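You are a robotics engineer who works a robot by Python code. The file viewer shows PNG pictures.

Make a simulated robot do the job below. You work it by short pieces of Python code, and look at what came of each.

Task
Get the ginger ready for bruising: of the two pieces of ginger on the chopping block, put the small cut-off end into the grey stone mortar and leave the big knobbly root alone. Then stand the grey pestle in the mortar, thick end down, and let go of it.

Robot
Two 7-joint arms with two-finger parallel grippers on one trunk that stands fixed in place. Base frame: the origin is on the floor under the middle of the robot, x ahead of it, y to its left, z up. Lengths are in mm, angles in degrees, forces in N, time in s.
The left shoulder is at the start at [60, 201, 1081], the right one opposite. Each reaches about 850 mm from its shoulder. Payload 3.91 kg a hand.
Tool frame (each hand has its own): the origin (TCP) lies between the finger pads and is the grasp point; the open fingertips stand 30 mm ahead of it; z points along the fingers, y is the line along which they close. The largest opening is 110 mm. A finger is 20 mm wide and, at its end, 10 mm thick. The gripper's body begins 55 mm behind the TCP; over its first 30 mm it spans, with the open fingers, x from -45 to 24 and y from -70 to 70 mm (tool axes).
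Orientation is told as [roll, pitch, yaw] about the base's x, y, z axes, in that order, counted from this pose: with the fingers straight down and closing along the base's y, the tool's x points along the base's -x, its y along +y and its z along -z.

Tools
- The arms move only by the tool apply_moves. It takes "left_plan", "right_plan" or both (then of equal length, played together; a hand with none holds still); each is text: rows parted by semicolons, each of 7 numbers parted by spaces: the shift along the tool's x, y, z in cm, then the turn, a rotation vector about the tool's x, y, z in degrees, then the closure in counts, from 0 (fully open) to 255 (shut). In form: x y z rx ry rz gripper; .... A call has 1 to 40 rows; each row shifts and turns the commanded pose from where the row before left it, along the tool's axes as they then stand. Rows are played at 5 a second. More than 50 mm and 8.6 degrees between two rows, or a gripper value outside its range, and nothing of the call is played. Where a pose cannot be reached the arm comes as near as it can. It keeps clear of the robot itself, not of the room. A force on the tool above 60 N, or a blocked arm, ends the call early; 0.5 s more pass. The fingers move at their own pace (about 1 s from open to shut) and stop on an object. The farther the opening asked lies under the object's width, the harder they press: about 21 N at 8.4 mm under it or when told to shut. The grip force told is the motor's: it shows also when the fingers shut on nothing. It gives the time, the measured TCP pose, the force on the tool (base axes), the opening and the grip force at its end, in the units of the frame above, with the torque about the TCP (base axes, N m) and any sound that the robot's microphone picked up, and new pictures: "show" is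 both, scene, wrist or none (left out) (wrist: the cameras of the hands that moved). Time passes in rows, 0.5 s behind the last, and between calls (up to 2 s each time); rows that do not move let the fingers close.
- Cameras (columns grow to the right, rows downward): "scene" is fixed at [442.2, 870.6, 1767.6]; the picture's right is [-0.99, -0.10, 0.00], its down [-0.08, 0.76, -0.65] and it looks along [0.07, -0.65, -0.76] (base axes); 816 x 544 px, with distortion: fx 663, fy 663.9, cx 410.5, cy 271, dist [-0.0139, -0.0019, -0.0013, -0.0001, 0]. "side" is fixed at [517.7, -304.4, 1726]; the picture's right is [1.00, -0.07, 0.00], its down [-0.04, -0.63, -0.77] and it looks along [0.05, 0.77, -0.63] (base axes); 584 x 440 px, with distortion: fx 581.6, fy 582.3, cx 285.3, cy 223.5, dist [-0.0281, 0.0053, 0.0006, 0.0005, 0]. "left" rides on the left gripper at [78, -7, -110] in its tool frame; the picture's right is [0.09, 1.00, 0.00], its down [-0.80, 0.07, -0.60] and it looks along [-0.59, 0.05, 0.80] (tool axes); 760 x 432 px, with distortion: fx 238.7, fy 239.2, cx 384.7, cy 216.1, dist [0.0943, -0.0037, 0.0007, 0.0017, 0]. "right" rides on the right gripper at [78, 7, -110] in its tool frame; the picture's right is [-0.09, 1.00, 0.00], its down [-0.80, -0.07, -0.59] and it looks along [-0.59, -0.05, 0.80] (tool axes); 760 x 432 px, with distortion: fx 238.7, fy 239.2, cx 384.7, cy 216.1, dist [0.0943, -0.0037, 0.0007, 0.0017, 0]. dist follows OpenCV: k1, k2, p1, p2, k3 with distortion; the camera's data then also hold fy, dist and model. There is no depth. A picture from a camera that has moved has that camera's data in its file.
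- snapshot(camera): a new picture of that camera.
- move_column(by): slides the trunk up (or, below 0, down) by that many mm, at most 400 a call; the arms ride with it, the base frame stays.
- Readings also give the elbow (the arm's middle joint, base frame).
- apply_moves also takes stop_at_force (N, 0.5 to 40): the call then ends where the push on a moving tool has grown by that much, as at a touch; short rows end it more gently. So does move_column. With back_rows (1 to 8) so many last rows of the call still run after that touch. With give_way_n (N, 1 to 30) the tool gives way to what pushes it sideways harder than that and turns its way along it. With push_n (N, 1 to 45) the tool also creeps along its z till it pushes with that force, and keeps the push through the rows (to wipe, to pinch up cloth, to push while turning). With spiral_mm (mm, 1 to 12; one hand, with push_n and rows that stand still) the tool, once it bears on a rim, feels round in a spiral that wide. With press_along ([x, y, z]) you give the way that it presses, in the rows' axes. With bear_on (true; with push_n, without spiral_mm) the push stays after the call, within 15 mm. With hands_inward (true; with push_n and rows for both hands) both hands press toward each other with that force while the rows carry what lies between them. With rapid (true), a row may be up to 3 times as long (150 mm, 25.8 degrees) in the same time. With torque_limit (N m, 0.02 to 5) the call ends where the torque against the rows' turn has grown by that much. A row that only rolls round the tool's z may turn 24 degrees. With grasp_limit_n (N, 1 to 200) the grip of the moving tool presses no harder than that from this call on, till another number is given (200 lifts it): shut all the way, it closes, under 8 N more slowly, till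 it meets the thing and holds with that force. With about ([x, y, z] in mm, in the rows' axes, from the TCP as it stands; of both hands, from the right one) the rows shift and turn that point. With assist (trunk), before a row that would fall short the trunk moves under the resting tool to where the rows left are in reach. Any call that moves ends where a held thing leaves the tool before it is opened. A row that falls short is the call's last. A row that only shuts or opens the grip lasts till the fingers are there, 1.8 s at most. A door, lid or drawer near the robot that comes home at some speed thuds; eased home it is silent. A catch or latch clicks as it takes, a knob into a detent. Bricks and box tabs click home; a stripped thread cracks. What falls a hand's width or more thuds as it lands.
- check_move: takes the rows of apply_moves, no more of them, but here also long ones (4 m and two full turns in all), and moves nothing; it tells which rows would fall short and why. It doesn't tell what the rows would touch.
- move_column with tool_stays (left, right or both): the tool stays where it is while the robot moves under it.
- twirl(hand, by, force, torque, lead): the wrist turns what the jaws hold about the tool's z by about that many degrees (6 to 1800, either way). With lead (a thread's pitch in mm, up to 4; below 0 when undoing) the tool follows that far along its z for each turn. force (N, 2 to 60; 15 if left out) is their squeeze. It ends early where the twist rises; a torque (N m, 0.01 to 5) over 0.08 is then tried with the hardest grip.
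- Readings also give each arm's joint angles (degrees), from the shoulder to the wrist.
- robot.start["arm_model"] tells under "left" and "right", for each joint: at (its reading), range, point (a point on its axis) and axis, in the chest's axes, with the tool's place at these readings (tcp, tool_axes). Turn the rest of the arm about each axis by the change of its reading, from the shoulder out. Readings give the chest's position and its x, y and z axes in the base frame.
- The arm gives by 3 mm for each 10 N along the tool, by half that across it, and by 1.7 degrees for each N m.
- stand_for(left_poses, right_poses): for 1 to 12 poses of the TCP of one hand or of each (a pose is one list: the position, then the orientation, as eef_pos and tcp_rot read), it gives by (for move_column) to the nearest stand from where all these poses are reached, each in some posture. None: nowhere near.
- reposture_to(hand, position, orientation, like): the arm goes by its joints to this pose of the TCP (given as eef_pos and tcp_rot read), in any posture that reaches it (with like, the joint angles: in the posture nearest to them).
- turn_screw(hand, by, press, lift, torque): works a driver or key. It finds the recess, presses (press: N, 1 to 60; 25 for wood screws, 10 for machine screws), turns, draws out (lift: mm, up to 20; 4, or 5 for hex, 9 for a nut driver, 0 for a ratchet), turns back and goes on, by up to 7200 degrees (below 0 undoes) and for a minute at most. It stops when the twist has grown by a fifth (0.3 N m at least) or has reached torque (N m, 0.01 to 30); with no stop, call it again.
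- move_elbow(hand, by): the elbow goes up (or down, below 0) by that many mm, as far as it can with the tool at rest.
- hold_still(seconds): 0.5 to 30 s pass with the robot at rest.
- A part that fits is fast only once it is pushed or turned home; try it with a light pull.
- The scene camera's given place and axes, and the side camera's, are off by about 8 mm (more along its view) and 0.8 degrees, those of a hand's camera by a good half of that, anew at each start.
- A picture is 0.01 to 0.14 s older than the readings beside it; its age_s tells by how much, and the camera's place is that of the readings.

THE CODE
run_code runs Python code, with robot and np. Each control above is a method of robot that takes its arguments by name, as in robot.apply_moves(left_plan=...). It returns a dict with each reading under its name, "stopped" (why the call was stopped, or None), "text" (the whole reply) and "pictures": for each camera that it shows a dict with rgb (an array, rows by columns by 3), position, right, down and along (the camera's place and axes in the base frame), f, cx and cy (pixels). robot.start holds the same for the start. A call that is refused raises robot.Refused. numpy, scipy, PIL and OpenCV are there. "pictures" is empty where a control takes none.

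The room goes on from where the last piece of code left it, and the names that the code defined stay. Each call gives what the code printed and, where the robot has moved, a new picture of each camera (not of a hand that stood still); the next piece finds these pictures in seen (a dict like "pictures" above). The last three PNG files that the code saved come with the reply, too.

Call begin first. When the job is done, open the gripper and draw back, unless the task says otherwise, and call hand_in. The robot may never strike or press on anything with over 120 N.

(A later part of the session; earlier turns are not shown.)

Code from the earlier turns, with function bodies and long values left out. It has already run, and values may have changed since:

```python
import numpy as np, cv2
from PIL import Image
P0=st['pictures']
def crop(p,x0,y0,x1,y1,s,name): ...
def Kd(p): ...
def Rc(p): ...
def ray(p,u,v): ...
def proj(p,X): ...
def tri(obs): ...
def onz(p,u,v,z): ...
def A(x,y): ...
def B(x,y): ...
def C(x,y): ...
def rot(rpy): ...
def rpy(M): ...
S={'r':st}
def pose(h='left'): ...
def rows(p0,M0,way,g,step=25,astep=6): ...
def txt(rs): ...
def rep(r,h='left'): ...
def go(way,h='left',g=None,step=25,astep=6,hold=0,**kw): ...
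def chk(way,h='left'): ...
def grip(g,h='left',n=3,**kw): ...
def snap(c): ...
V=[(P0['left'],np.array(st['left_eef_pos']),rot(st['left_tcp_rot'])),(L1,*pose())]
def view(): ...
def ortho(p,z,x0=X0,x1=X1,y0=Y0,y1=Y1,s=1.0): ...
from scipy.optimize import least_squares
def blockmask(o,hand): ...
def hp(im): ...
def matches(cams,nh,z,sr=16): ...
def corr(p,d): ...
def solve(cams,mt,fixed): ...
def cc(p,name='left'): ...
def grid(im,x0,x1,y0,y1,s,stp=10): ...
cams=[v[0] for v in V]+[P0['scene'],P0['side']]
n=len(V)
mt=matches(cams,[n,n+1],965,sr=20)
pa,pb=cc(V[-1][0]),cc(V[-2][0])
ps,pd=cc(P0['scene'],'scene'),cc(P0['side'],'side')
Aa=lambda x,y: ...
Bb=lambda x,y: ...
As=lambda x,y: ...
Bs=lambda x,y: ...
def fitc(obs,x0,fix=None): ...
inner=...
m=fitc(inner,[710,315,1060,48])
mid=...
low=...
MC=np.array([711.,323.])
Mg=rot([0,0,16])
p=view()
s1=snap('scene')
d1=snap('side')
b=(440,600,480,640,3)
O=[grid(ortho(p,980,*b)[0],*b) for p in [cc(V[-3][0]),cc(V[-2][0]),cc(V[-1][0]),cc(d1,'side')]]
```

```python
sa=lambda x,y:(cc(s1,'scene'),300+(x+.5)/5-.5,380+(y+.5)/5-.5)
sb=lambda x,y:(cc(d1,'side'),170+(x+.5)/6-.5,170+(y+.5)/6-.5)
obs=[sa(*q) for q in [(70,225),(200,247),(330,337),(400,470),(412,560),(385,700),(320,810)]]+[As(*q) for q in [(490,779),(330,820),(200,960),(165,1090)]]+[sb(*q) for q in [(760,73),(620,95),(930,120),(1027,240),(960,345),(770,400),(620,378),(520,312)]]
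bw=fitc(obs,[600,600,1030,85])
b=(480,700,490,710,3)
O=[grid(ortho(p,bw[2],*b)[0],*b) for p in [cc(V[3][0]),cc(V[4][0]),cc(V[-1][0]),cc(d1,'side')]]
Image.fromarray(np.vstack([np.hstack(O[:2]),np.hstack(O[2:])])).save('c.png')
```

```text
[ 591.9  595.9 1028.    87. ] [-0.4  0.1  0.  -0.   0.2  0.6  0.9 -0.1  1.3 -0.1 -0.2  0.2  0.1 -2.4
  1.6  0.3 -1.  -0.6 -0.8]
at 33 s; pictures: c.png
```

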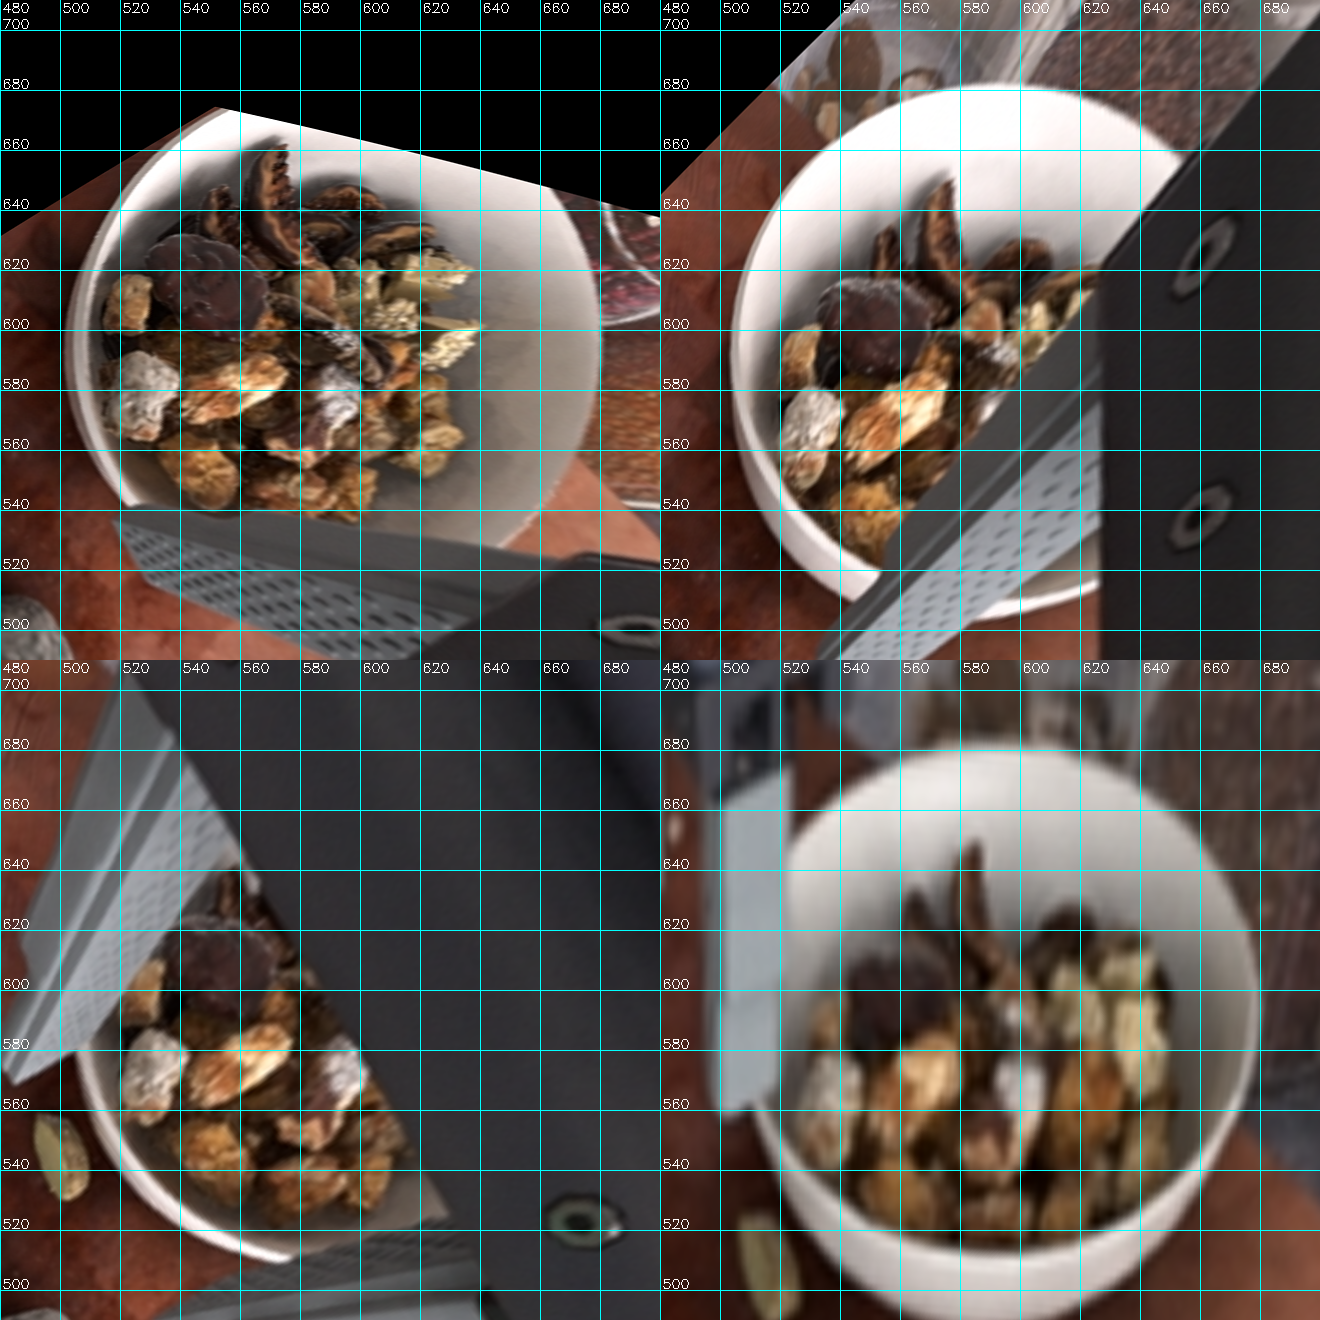

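```python
BC=np.array([592,595.])
for q in [(770,452),(640,430),(560,385),(900,415)]:
    o=sb(*q);print([(z,round(float(np.linalg.norm(onz(*o,z)[:2]-BC)))) for z in (975,985,995,1005,1015,1025)])
Mg=rot([0,-35,16]);zg=Mg[:,2];ug=np.array([np.cos(np.radians(16)),np.sin(np.radians(16)),0])
SL=np.array([516,563,979.])
tip=SL+3*ug; tcpg=tip-30*zg; print(tcpg,zg)
w=[(tcpg-110*zg+[0,0,10],Mg),(tcpg-55*zg,Mg)]
chk(w+[(tcpg,Mg)])
go(w[:1],g=130,hold=1)
go(w[1:],step=10,hold=2,stop_at_force=5);p=view()
crop(p,290,90,490,260,5,'a.png')
d1=snap('side');crop(d1,130,150,330,290,6,'b.png')
```

```text
[(975, 49), (985, 61), (995, 72), (1005, 83), (1015, 94), (1025, 106)]
[(975, 54), (985, 62), (995, 71), (1005, 81), (1015, 92), (1025, 102)]
[(975, 66), (985, 70), (995, 74), (1005, 81), (1015, 88), (1025, 96)]
[(975, 57), (985, 63), (995, 71), (1005, 80), (1015, 89), (1025, 99)]
[ 502.34307335  559.0839393  1003.57456133] [ 0.55135706  0.15809909 -0.81915204]
every row is in reach
t 35.2 stop None | [440.2, 543.5, 1104.0] [-0.1, -35.1, 16.2] F [-0.8, -0.6, 0.5] T [-0.01, 0.01, -0.01] gap 53.9 0.0 q [36.8, 10.8, -6.5, 97.3, 10.0, 28.0, -39.8] el [109.9, 351.9, 1433.5]
t 38.9 stop None | [473.6, 548.6, 1049.7] [-0.1, -35.0, 16.2] F [0.2, 0.2, -0.5] T [-0.03, 0.0, 0.02] gap 53.9 0.2 q [38.3, 20.4, -4.6, 94.5, 12.6, 21.2, -42.0] el [148.6, 378.3, 1408.2]
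at 39 s; pictures: scene, left, side, a.png, b.png
```

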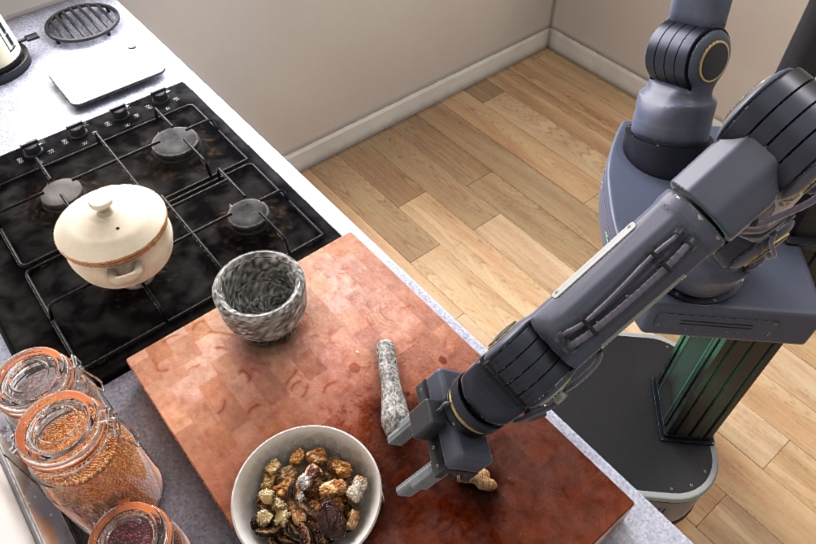

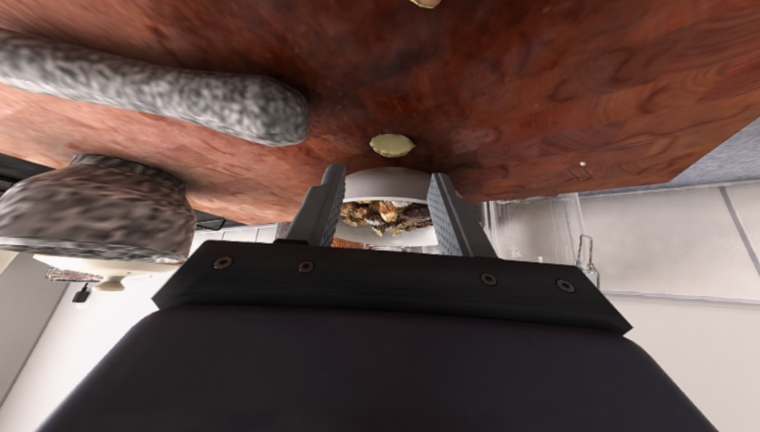

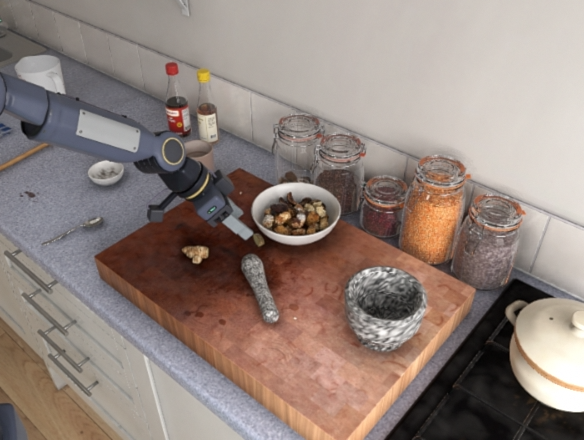

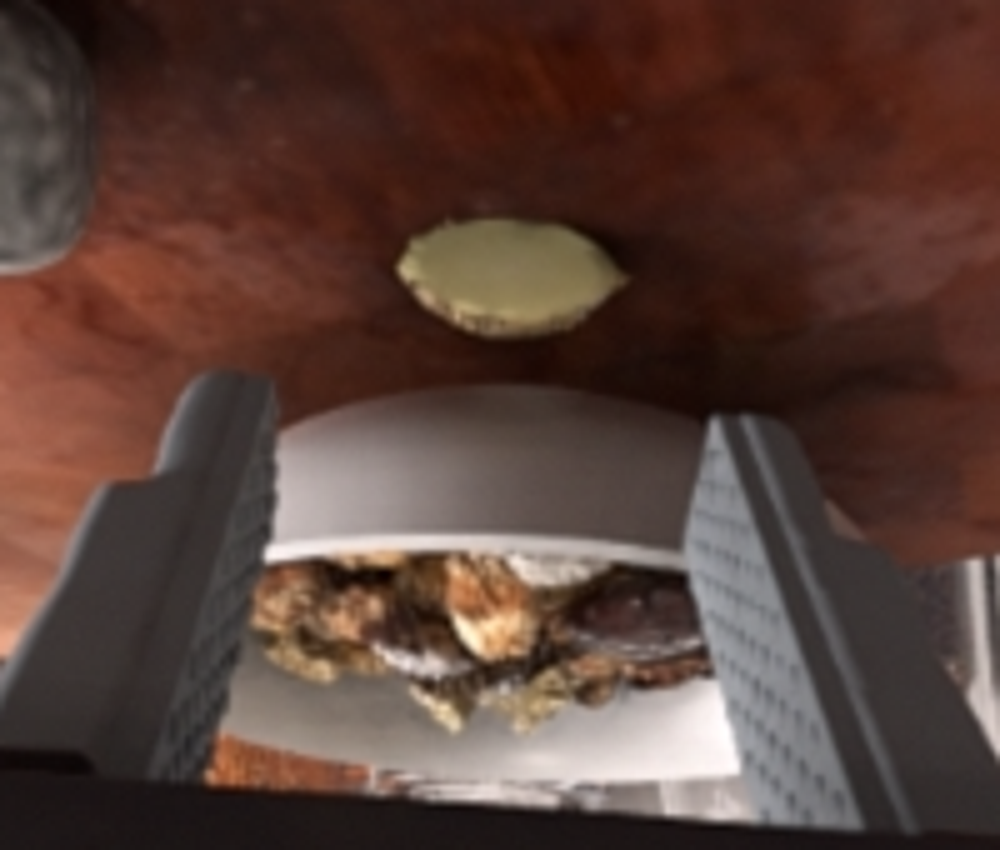

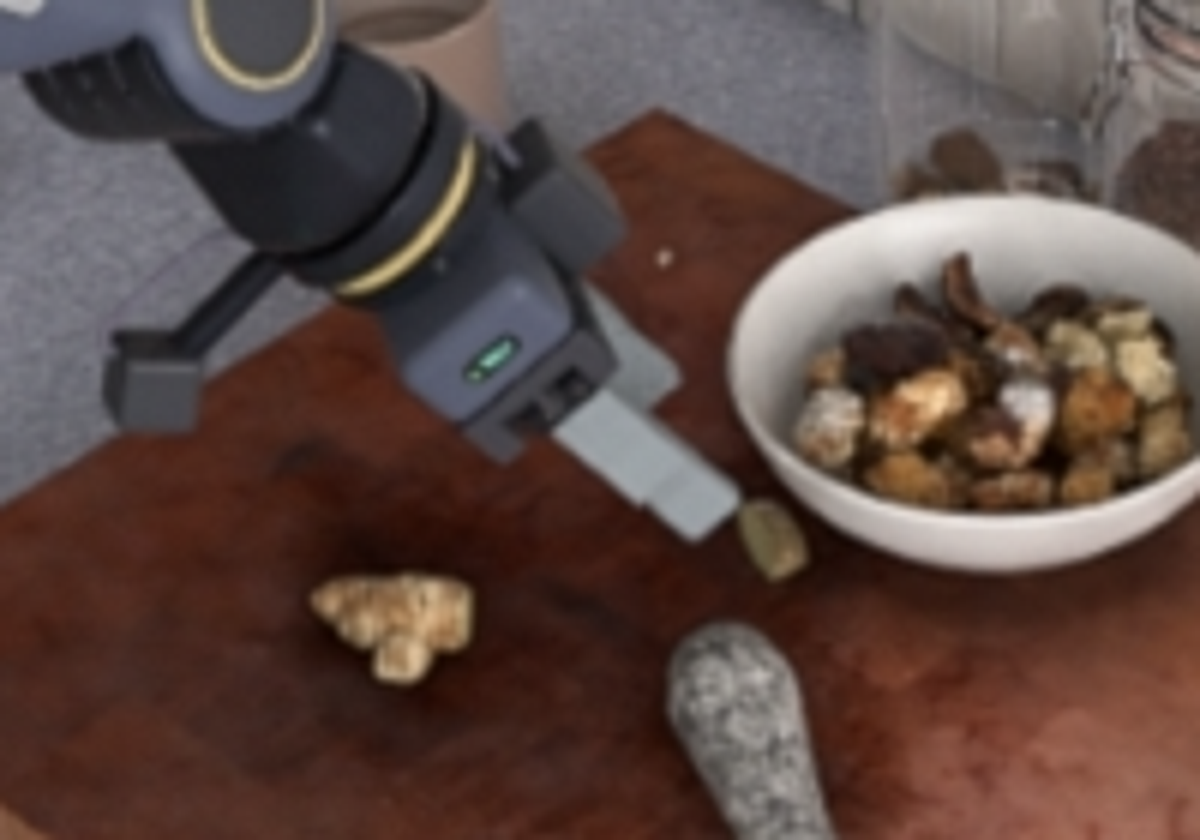

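```python
H=lambda p,x,y:(cc(p),290+(x+.5)/5-.5,90+(y+.5)/5-.5)
def oo(p,X): return (cc(p),*proj(cc(p),X)[0])
e1=tri([H(V[-1][0],397,268),H(V[-4][0],405,757),oo(V[-2][0],[518,544,980])]);e2=tri([H(V[-1][0],632,278),H(V[-4][0],605,757),oo(V[-2][0],[507,579,980])]);print(e1,e2)
Mg=rot([0,-39,16]);zg=Mg[:,2]
tip=SL+3*ug; tcpg=tip-30*zg
go([(tcpg-25*zg,Mg)],step=6,astep=2,hold=2,stop_at_force=3);p=view()
t,M=pose()
for e in (e1,e2): print((e[0]-t)@M)
crop(p,290,90,490,260,5,'a.png')
d1=snap('side');crop(d1,130,150,330,290,6,'b.png')
```

```text
(array([518.6, 545.1, 979.8]), [0.9, 1.3, 1.1]) (array([508.1, 582.3, 976.7]), [1.0, 1.0, 1.7])
t 41.2 stop None | [484.6, 553.7, 1021.3] [0.2, -38.8, 15.6] F [0.2, 0.5, 0.4] T [-0.01, 0.03, -0.01] gap 53.9 0.0 q [46.0, 24.5, 3.9, 95.2, 17.9, 13.4, -50.0] el [157.8, 402.0, 1390.4]
[  2.24334753 -17.70181582  51.25683475]
[ 4.27107084 20.94306032 53.7391494 ]
at 42 s; pictures: scene, left, side, a.png, b.png
```

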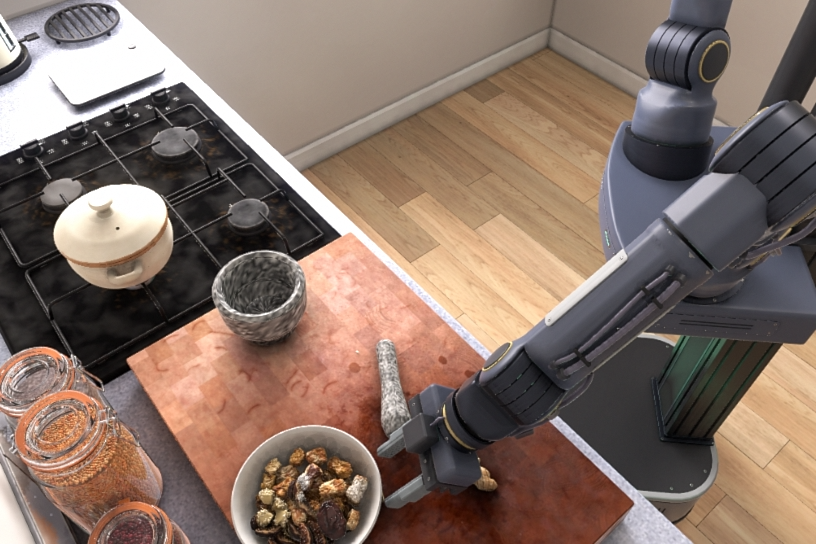

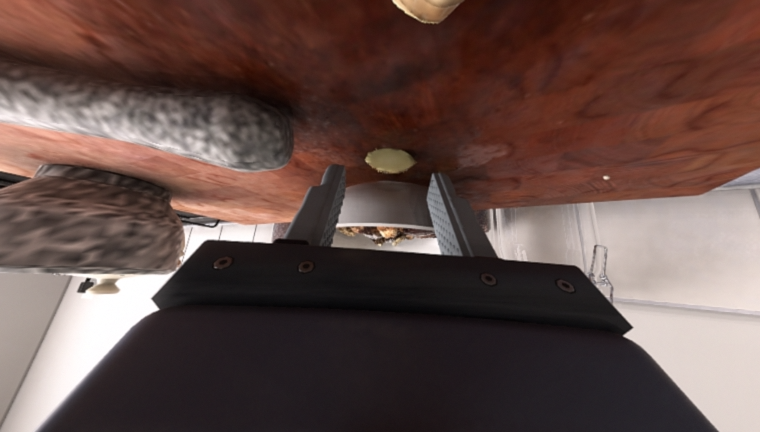

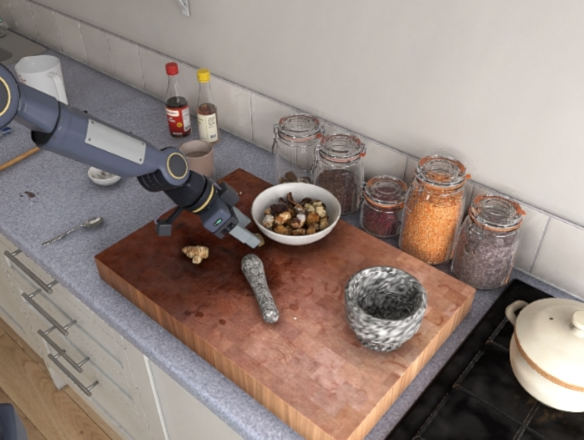

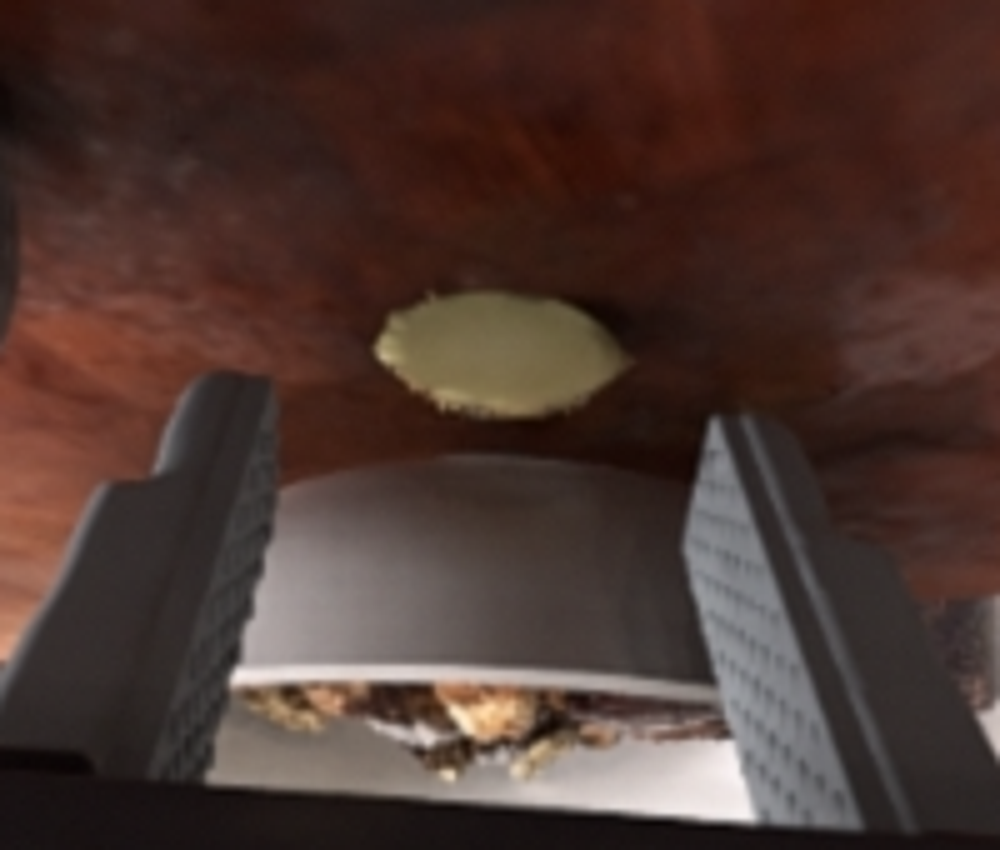

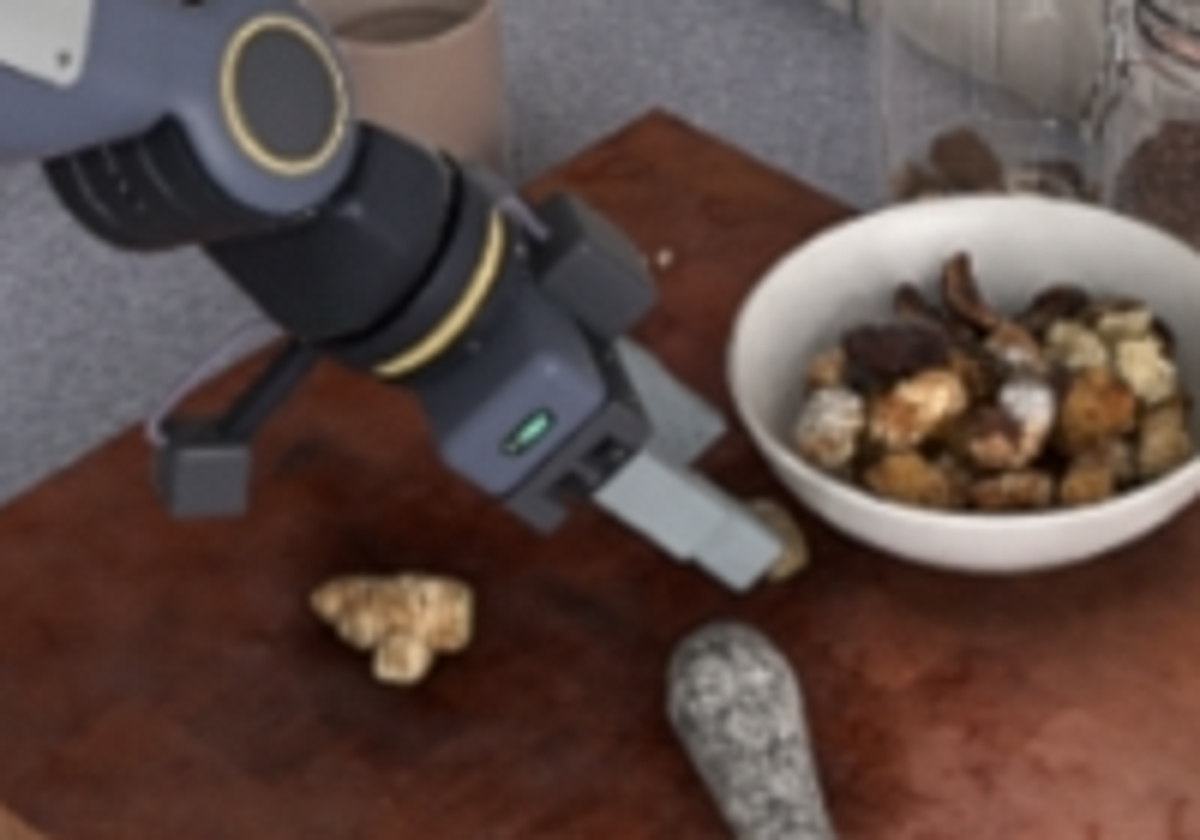

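```python
t,M=pose()
tg=t+M@np.array([0,1,29.])
r=go([(tg,Mg)],step=2.5,astep=2,hold=2,stop_at_force=2.5);p=view()
t,M=pose()
for e in (e1,e2): print((e[0]-t)@M)
print('low corner',t+M@[10,0,30])
crop(p,290,90,490,260,5,'a.png')
d1=snap('side');crop(d1,130,150,330,290,6,'b.png')
```

```text
t 44.8 stop None | [502.9, 562.4, 999.5] [0.1, -39.1, 15.8] F [-0.8, -0.4, 0.2] T [-0.01, -0.02, -0.01] gap 53.9 0.1 q [46.6, 29.4, 4.9, 91.7, 18.1, 11.8, -50.7] el [171.9, 415.8, 1369.5]
[  4.41931212 -20.95940119  21.88591287]
[ 6.35458981 17.68976496 24.3752211 ]
low corner [513.62388585 565.48896961 970.01188517]
at 45 s; pictures: scene, left, side, a.png, b.png
```

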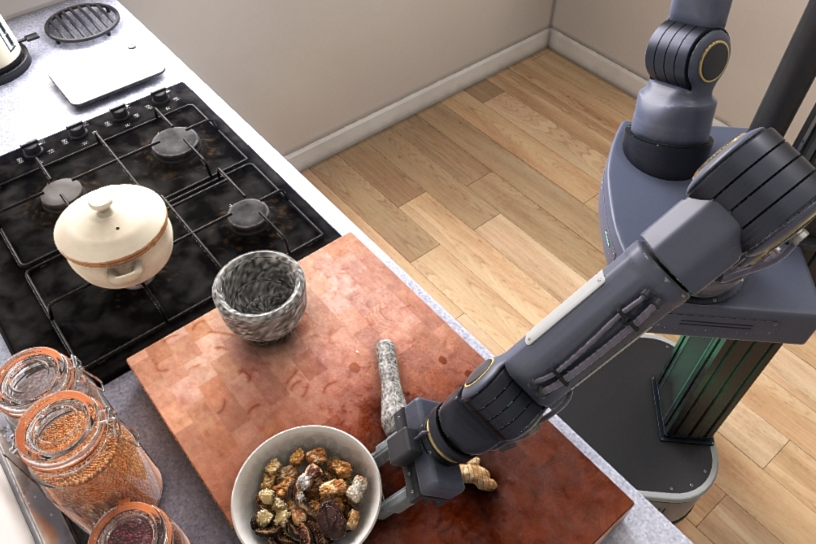

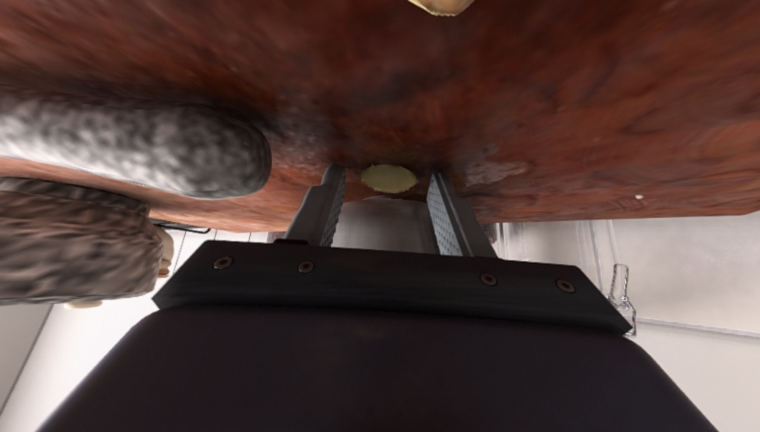

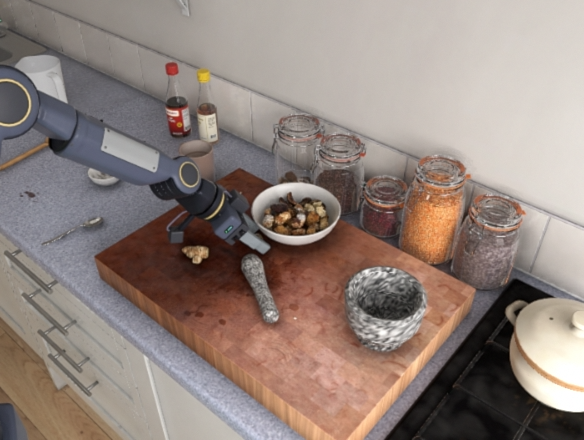

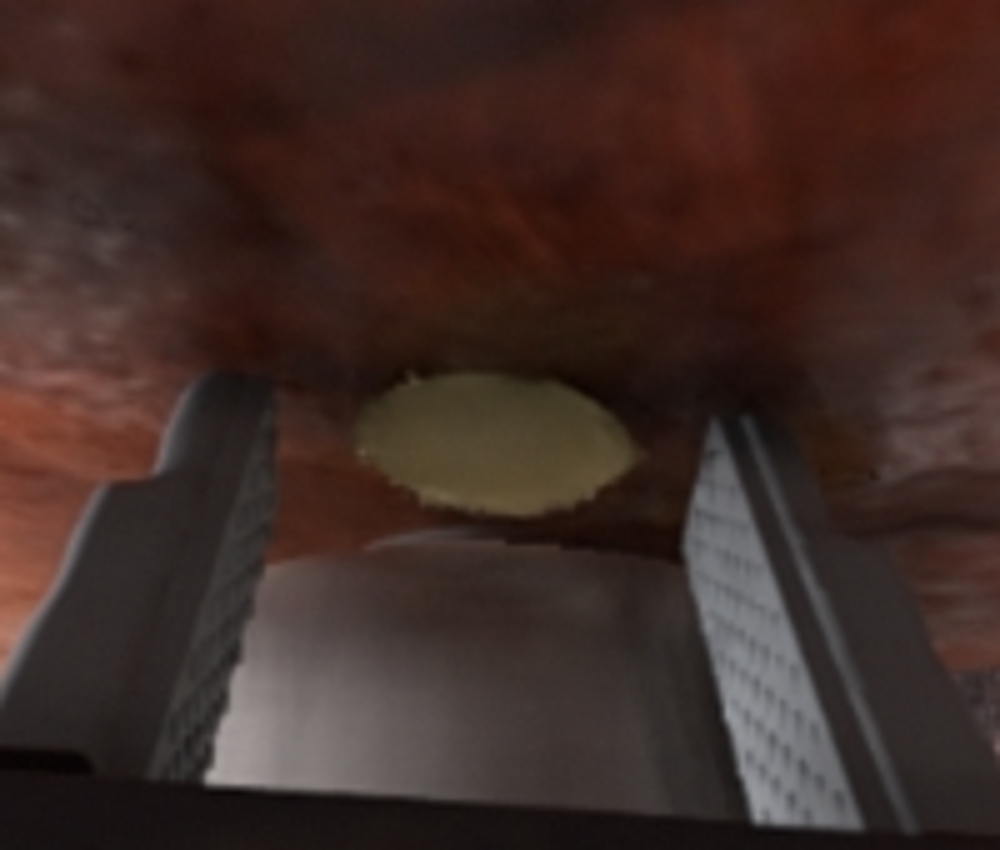

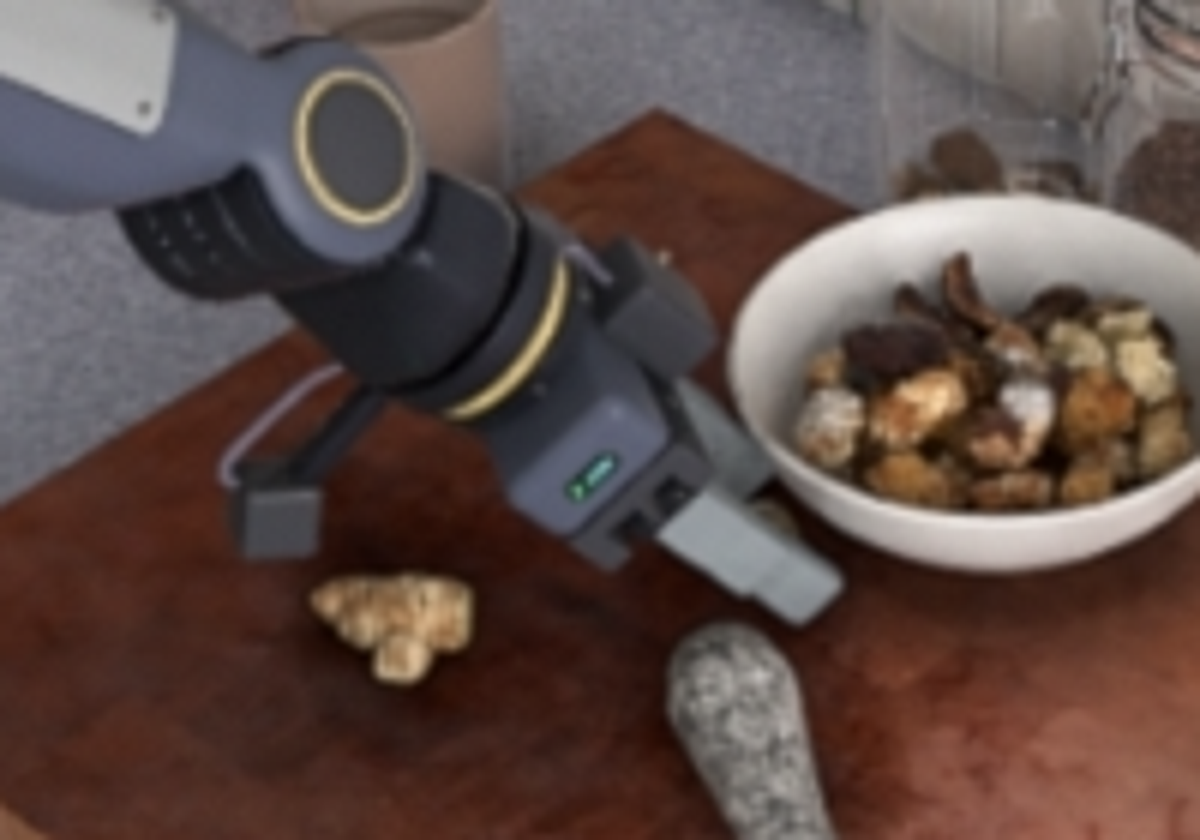

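```python
t,M=pose()
tg=t+np.array([0,0,-4.])-1.5*ug+M@[0,-0.5,0]
r=go([(tg,Mg)],step=0.7,astep=2,hold=3,stop_at_force=2)
t,M=pose()
for e in (e1,e2): print((e[0]-t)@M)
print('low corner',t+M@[10,0,30]); print(r['text'][:400])
p=snap('left');crop(p,290,90,490,260,5,'a.png')
```

```text
t 46.7 stop stopped in row 5 (left hand): the force on the tool changed by as much as was asked; the commanded pose now lies on the row's line, as far along as the tool got | [502.1, 560.5, 998.2] [0.0, -39.1, 15.8] F [-0.5, -0.5, 1.1] T [-0.01, 0.01, -0.01] gap 54.0 0.0 q [46.8, 29.4, 5.2, 91.9, 18.1, 11.6, -50.8] el [175.4, 415.9, 1370.5]
[  2.53751134 -19.31078118  21.64774276]
[ 4.47278902 19.34267078 24.06959172]
low corner [512.83817013 563.53859587 968.61184971]
t: 46.7
left_eef_pos: [502.1, 560.5, 998.2]
left_tcp_rot: [0.0, -39.1, 15.8]
left_ft_force: [-0.5, -0.5, 1.1]
left_torque: [-0.01, 0.01, -0.01]
left_finger_gap: 54.0
left_grasp_force: 0.0
left_joint angles: [46.8, 29.4, 5.2, 91.9, 18.1, 11.6, -50.8]
left_elbow: [175.4, 415.9, 1370.5]
right_eef_pos: [327.6, -202.2, 1290.2]
right_tcp_rot: [-0.1, 0.1, 0.0]
right_ft_force: [0.0, -0.6, -0.2]
right_torq
at 47 s; pictures: scene, side, a.png
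```

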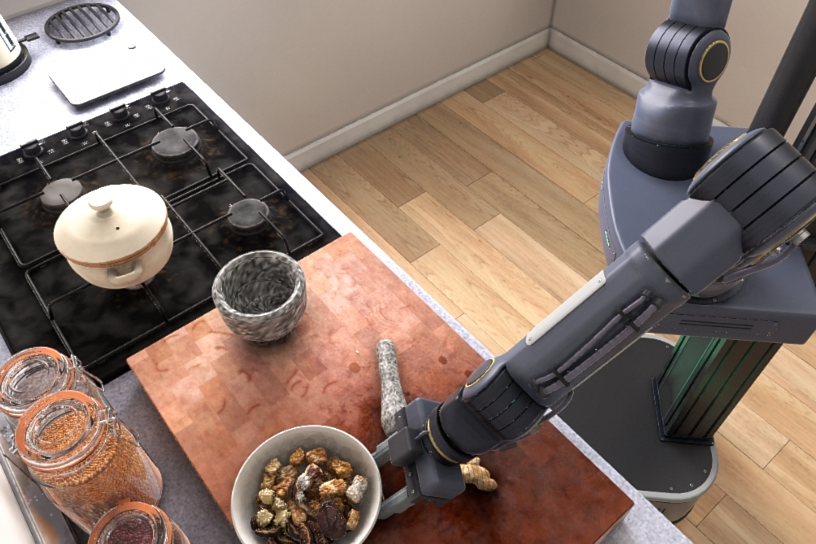

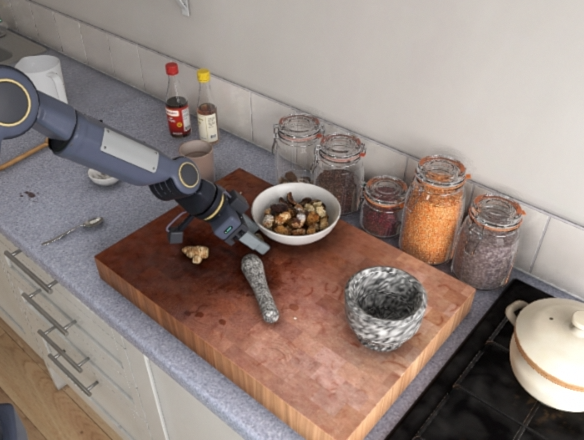

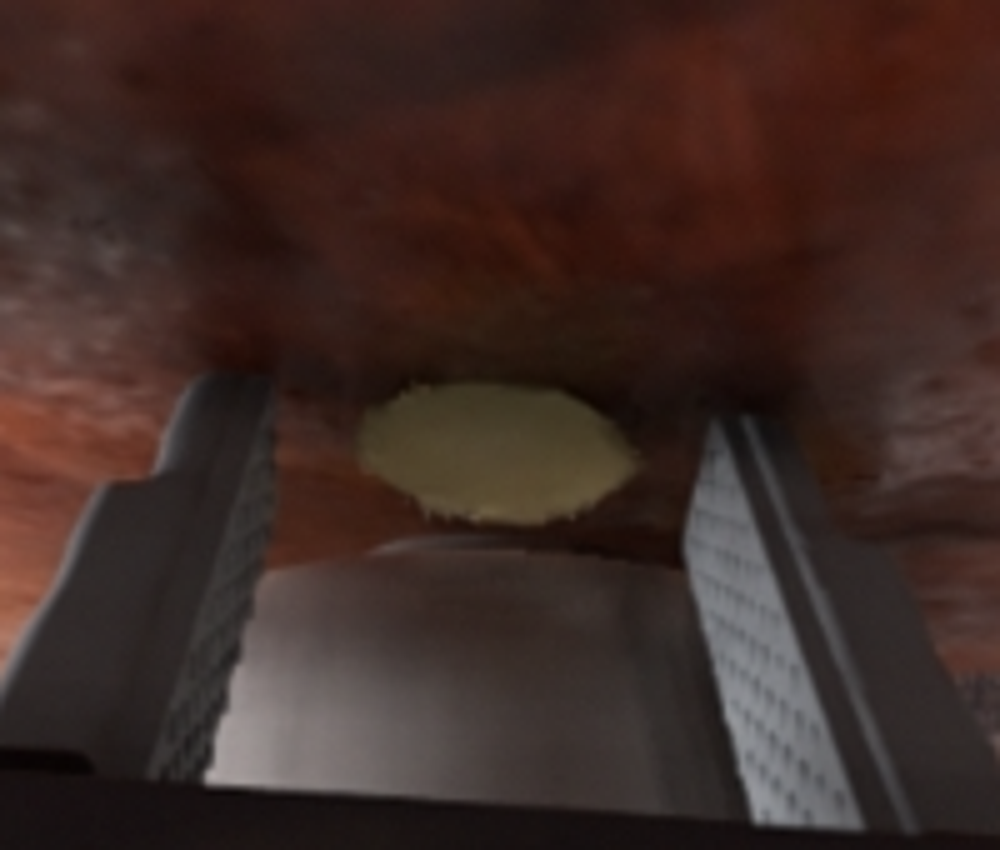

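```python
t,M=pose()
go([(t+[0,0,0.8],M)],hold=1)
r=grip(255,n=4,grasp_limit_n=7)
p=snap('left');crop(p,290,90,490,260,5,'a.png')
```

```text
t 47.2 stop None | [502.5, 561.0, 998.9] [0.1, -39.1, 15.8] F [-1.3, 0.5, -1.0] T [0.01, 0.05, 0.01] gap 53.8 0.0 q [46.6, 29.3, 5.1, 92.0, 18.1, 11.6, -50.7] el [171.2, 412.6, 1371.4]
t 49.8 stop None | [502.3, 561.2, 998.9] [-0.2, -39.1, 16.1] F [-0.2, 0.7, -0.1] T [0.01, -0.02, 0.04] gap 33.7 6.4 q [46.6, 29.3, 5.0, 91.8, 18.1, 11.9, -50.5] el [174.6, 414.7, 1367.9]
at 50 s; pictures: scene, left, side, a.png
```

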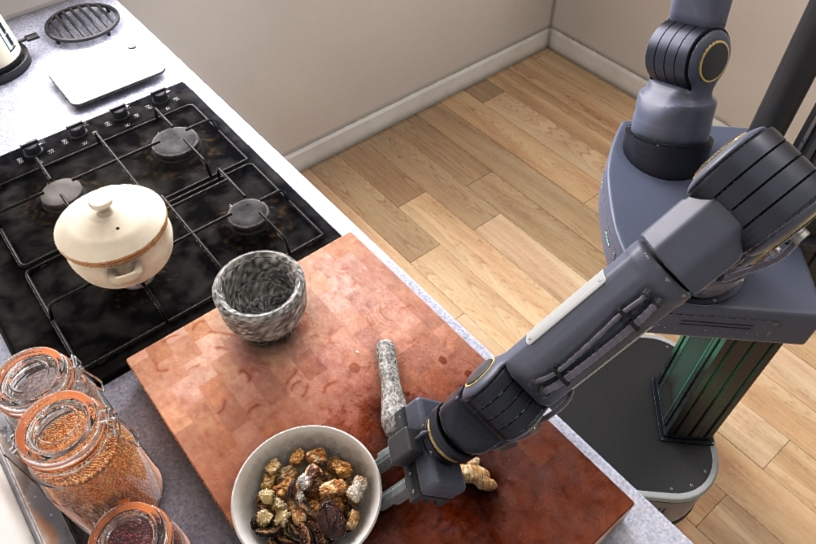

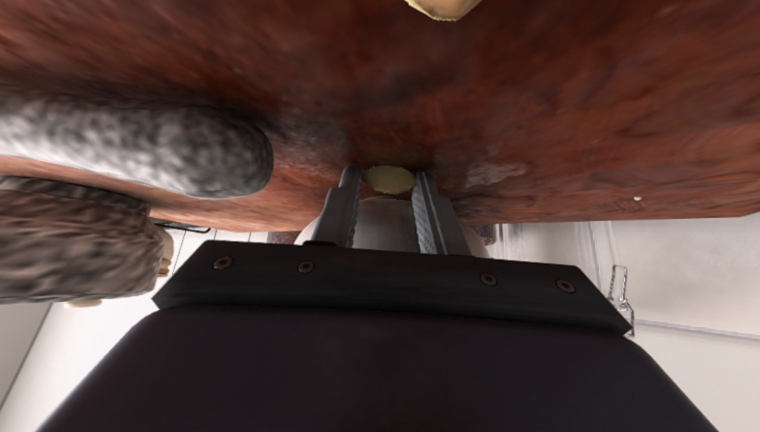

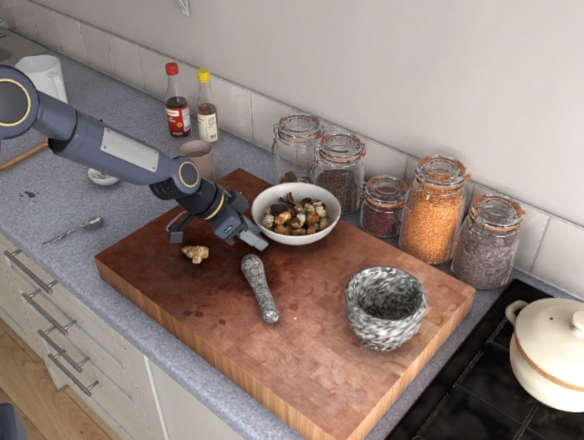

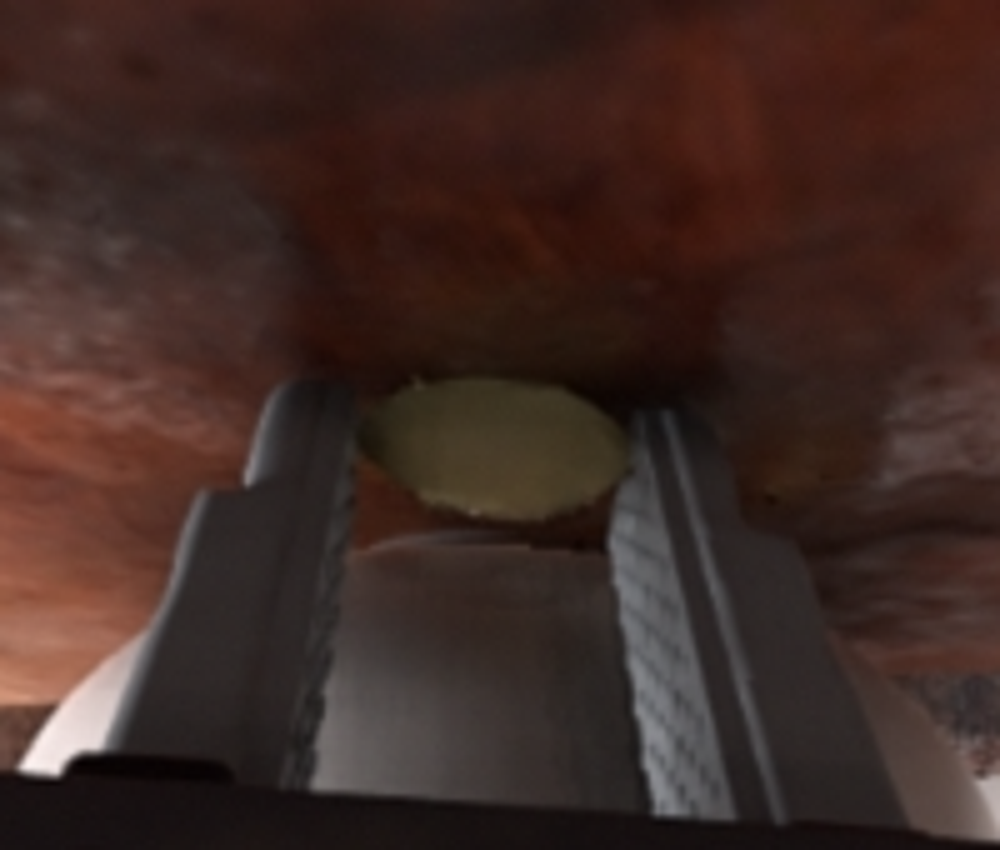

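```python
t,M=pose()
go([(t-15*zg-2*ug,Mg),(t-70*zg-4*ug,Mg)],step=6,hold=1)
p=snap('left');crop(p,290,90,490,260,5,'a.png')
```

```text
t 53.0 stop None | [456.2, 546.8, 1053.0] [0.4, -39.0, 15.6] F [0.2, -0.5, 0.3] T [0.0, 0.0, -0.01] gap 33.7 6.3 q [48.6, 17.3, 5.4, 100.2, 18.1, 15.5, -50.7] el [126.5, 382.2, 1413.5]
at 53 s; pictures: scene, left, side, a.png
```

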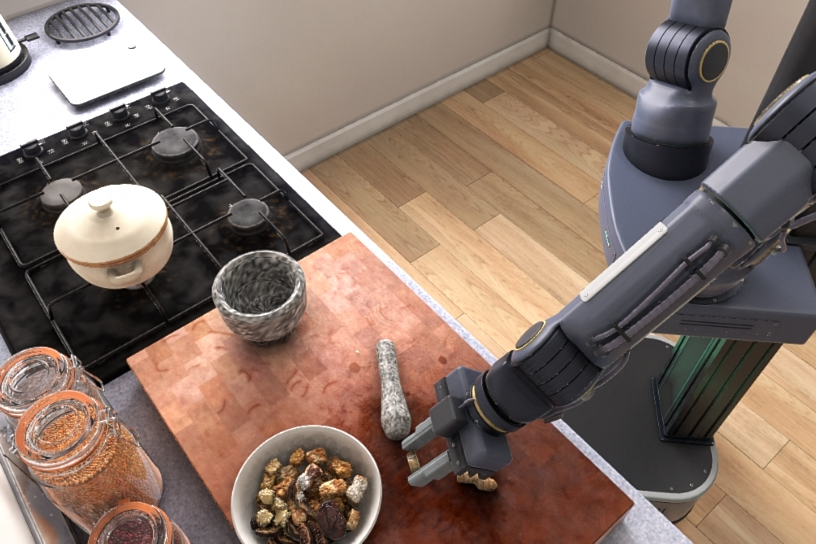

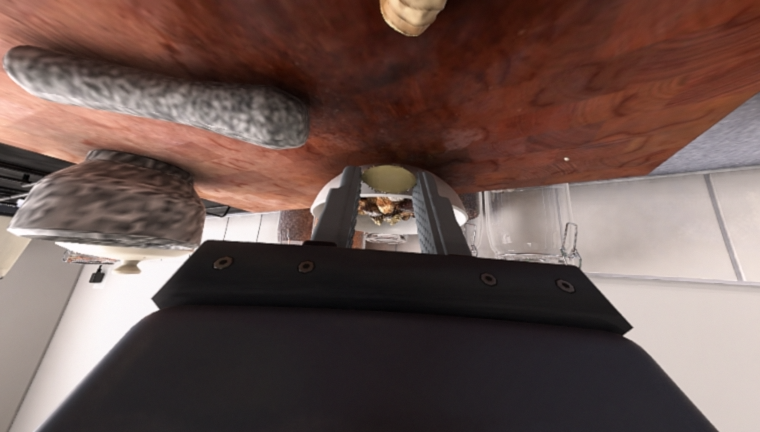

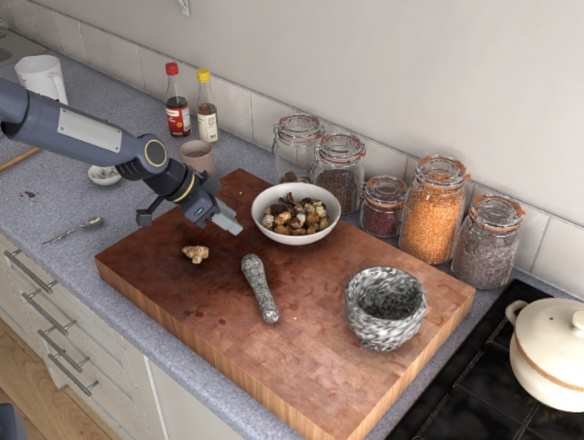

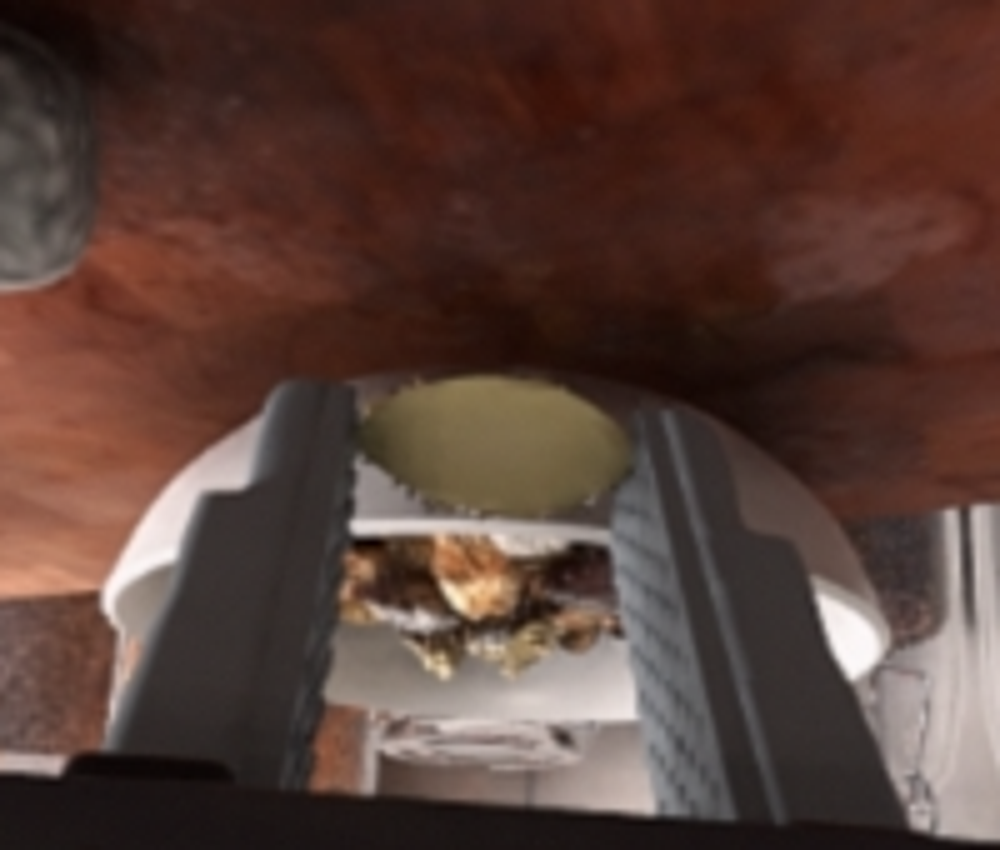

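```python
Mm=rot([0,-15,10]);zm=Mm[:,2];um=np.array([np.cos(np.radians(10)),np.sin(np.radians(10)),0])
tipm=np.r_[MC,1009]+11*um; tcpm=tipm-30*zm; print(tcpm)
w=[([465,520,1120],rot([0,-30,15])),([620,370,1140],rot([0,-20,10])),(tcpm+[-6,-1,80],Mm)]
chk(w+[(tcpm,Mm)])
go(w,step=16,astep=4,hold=2);p=view()
crop(p,250,20,530,260,4,'a.png')
```

```text
[ 714.18627522  323.56182629 1037.97777479]
every row is in reach
t 58.8 stop None | [709.3, 322.8, 1119.2] [0.0, -15.3, 10.3] F [0.2, -0.2, -0.2] T [-0.01, 0.03, 0.01] gap 33.7 6.5 q [2.2, 57.4, -7.5, 27.5, -14.5, 77.7, 3.2] el [342.6, 271.8, 1298.6]
at 59 s; pictures: scene, left, side, a.png
```

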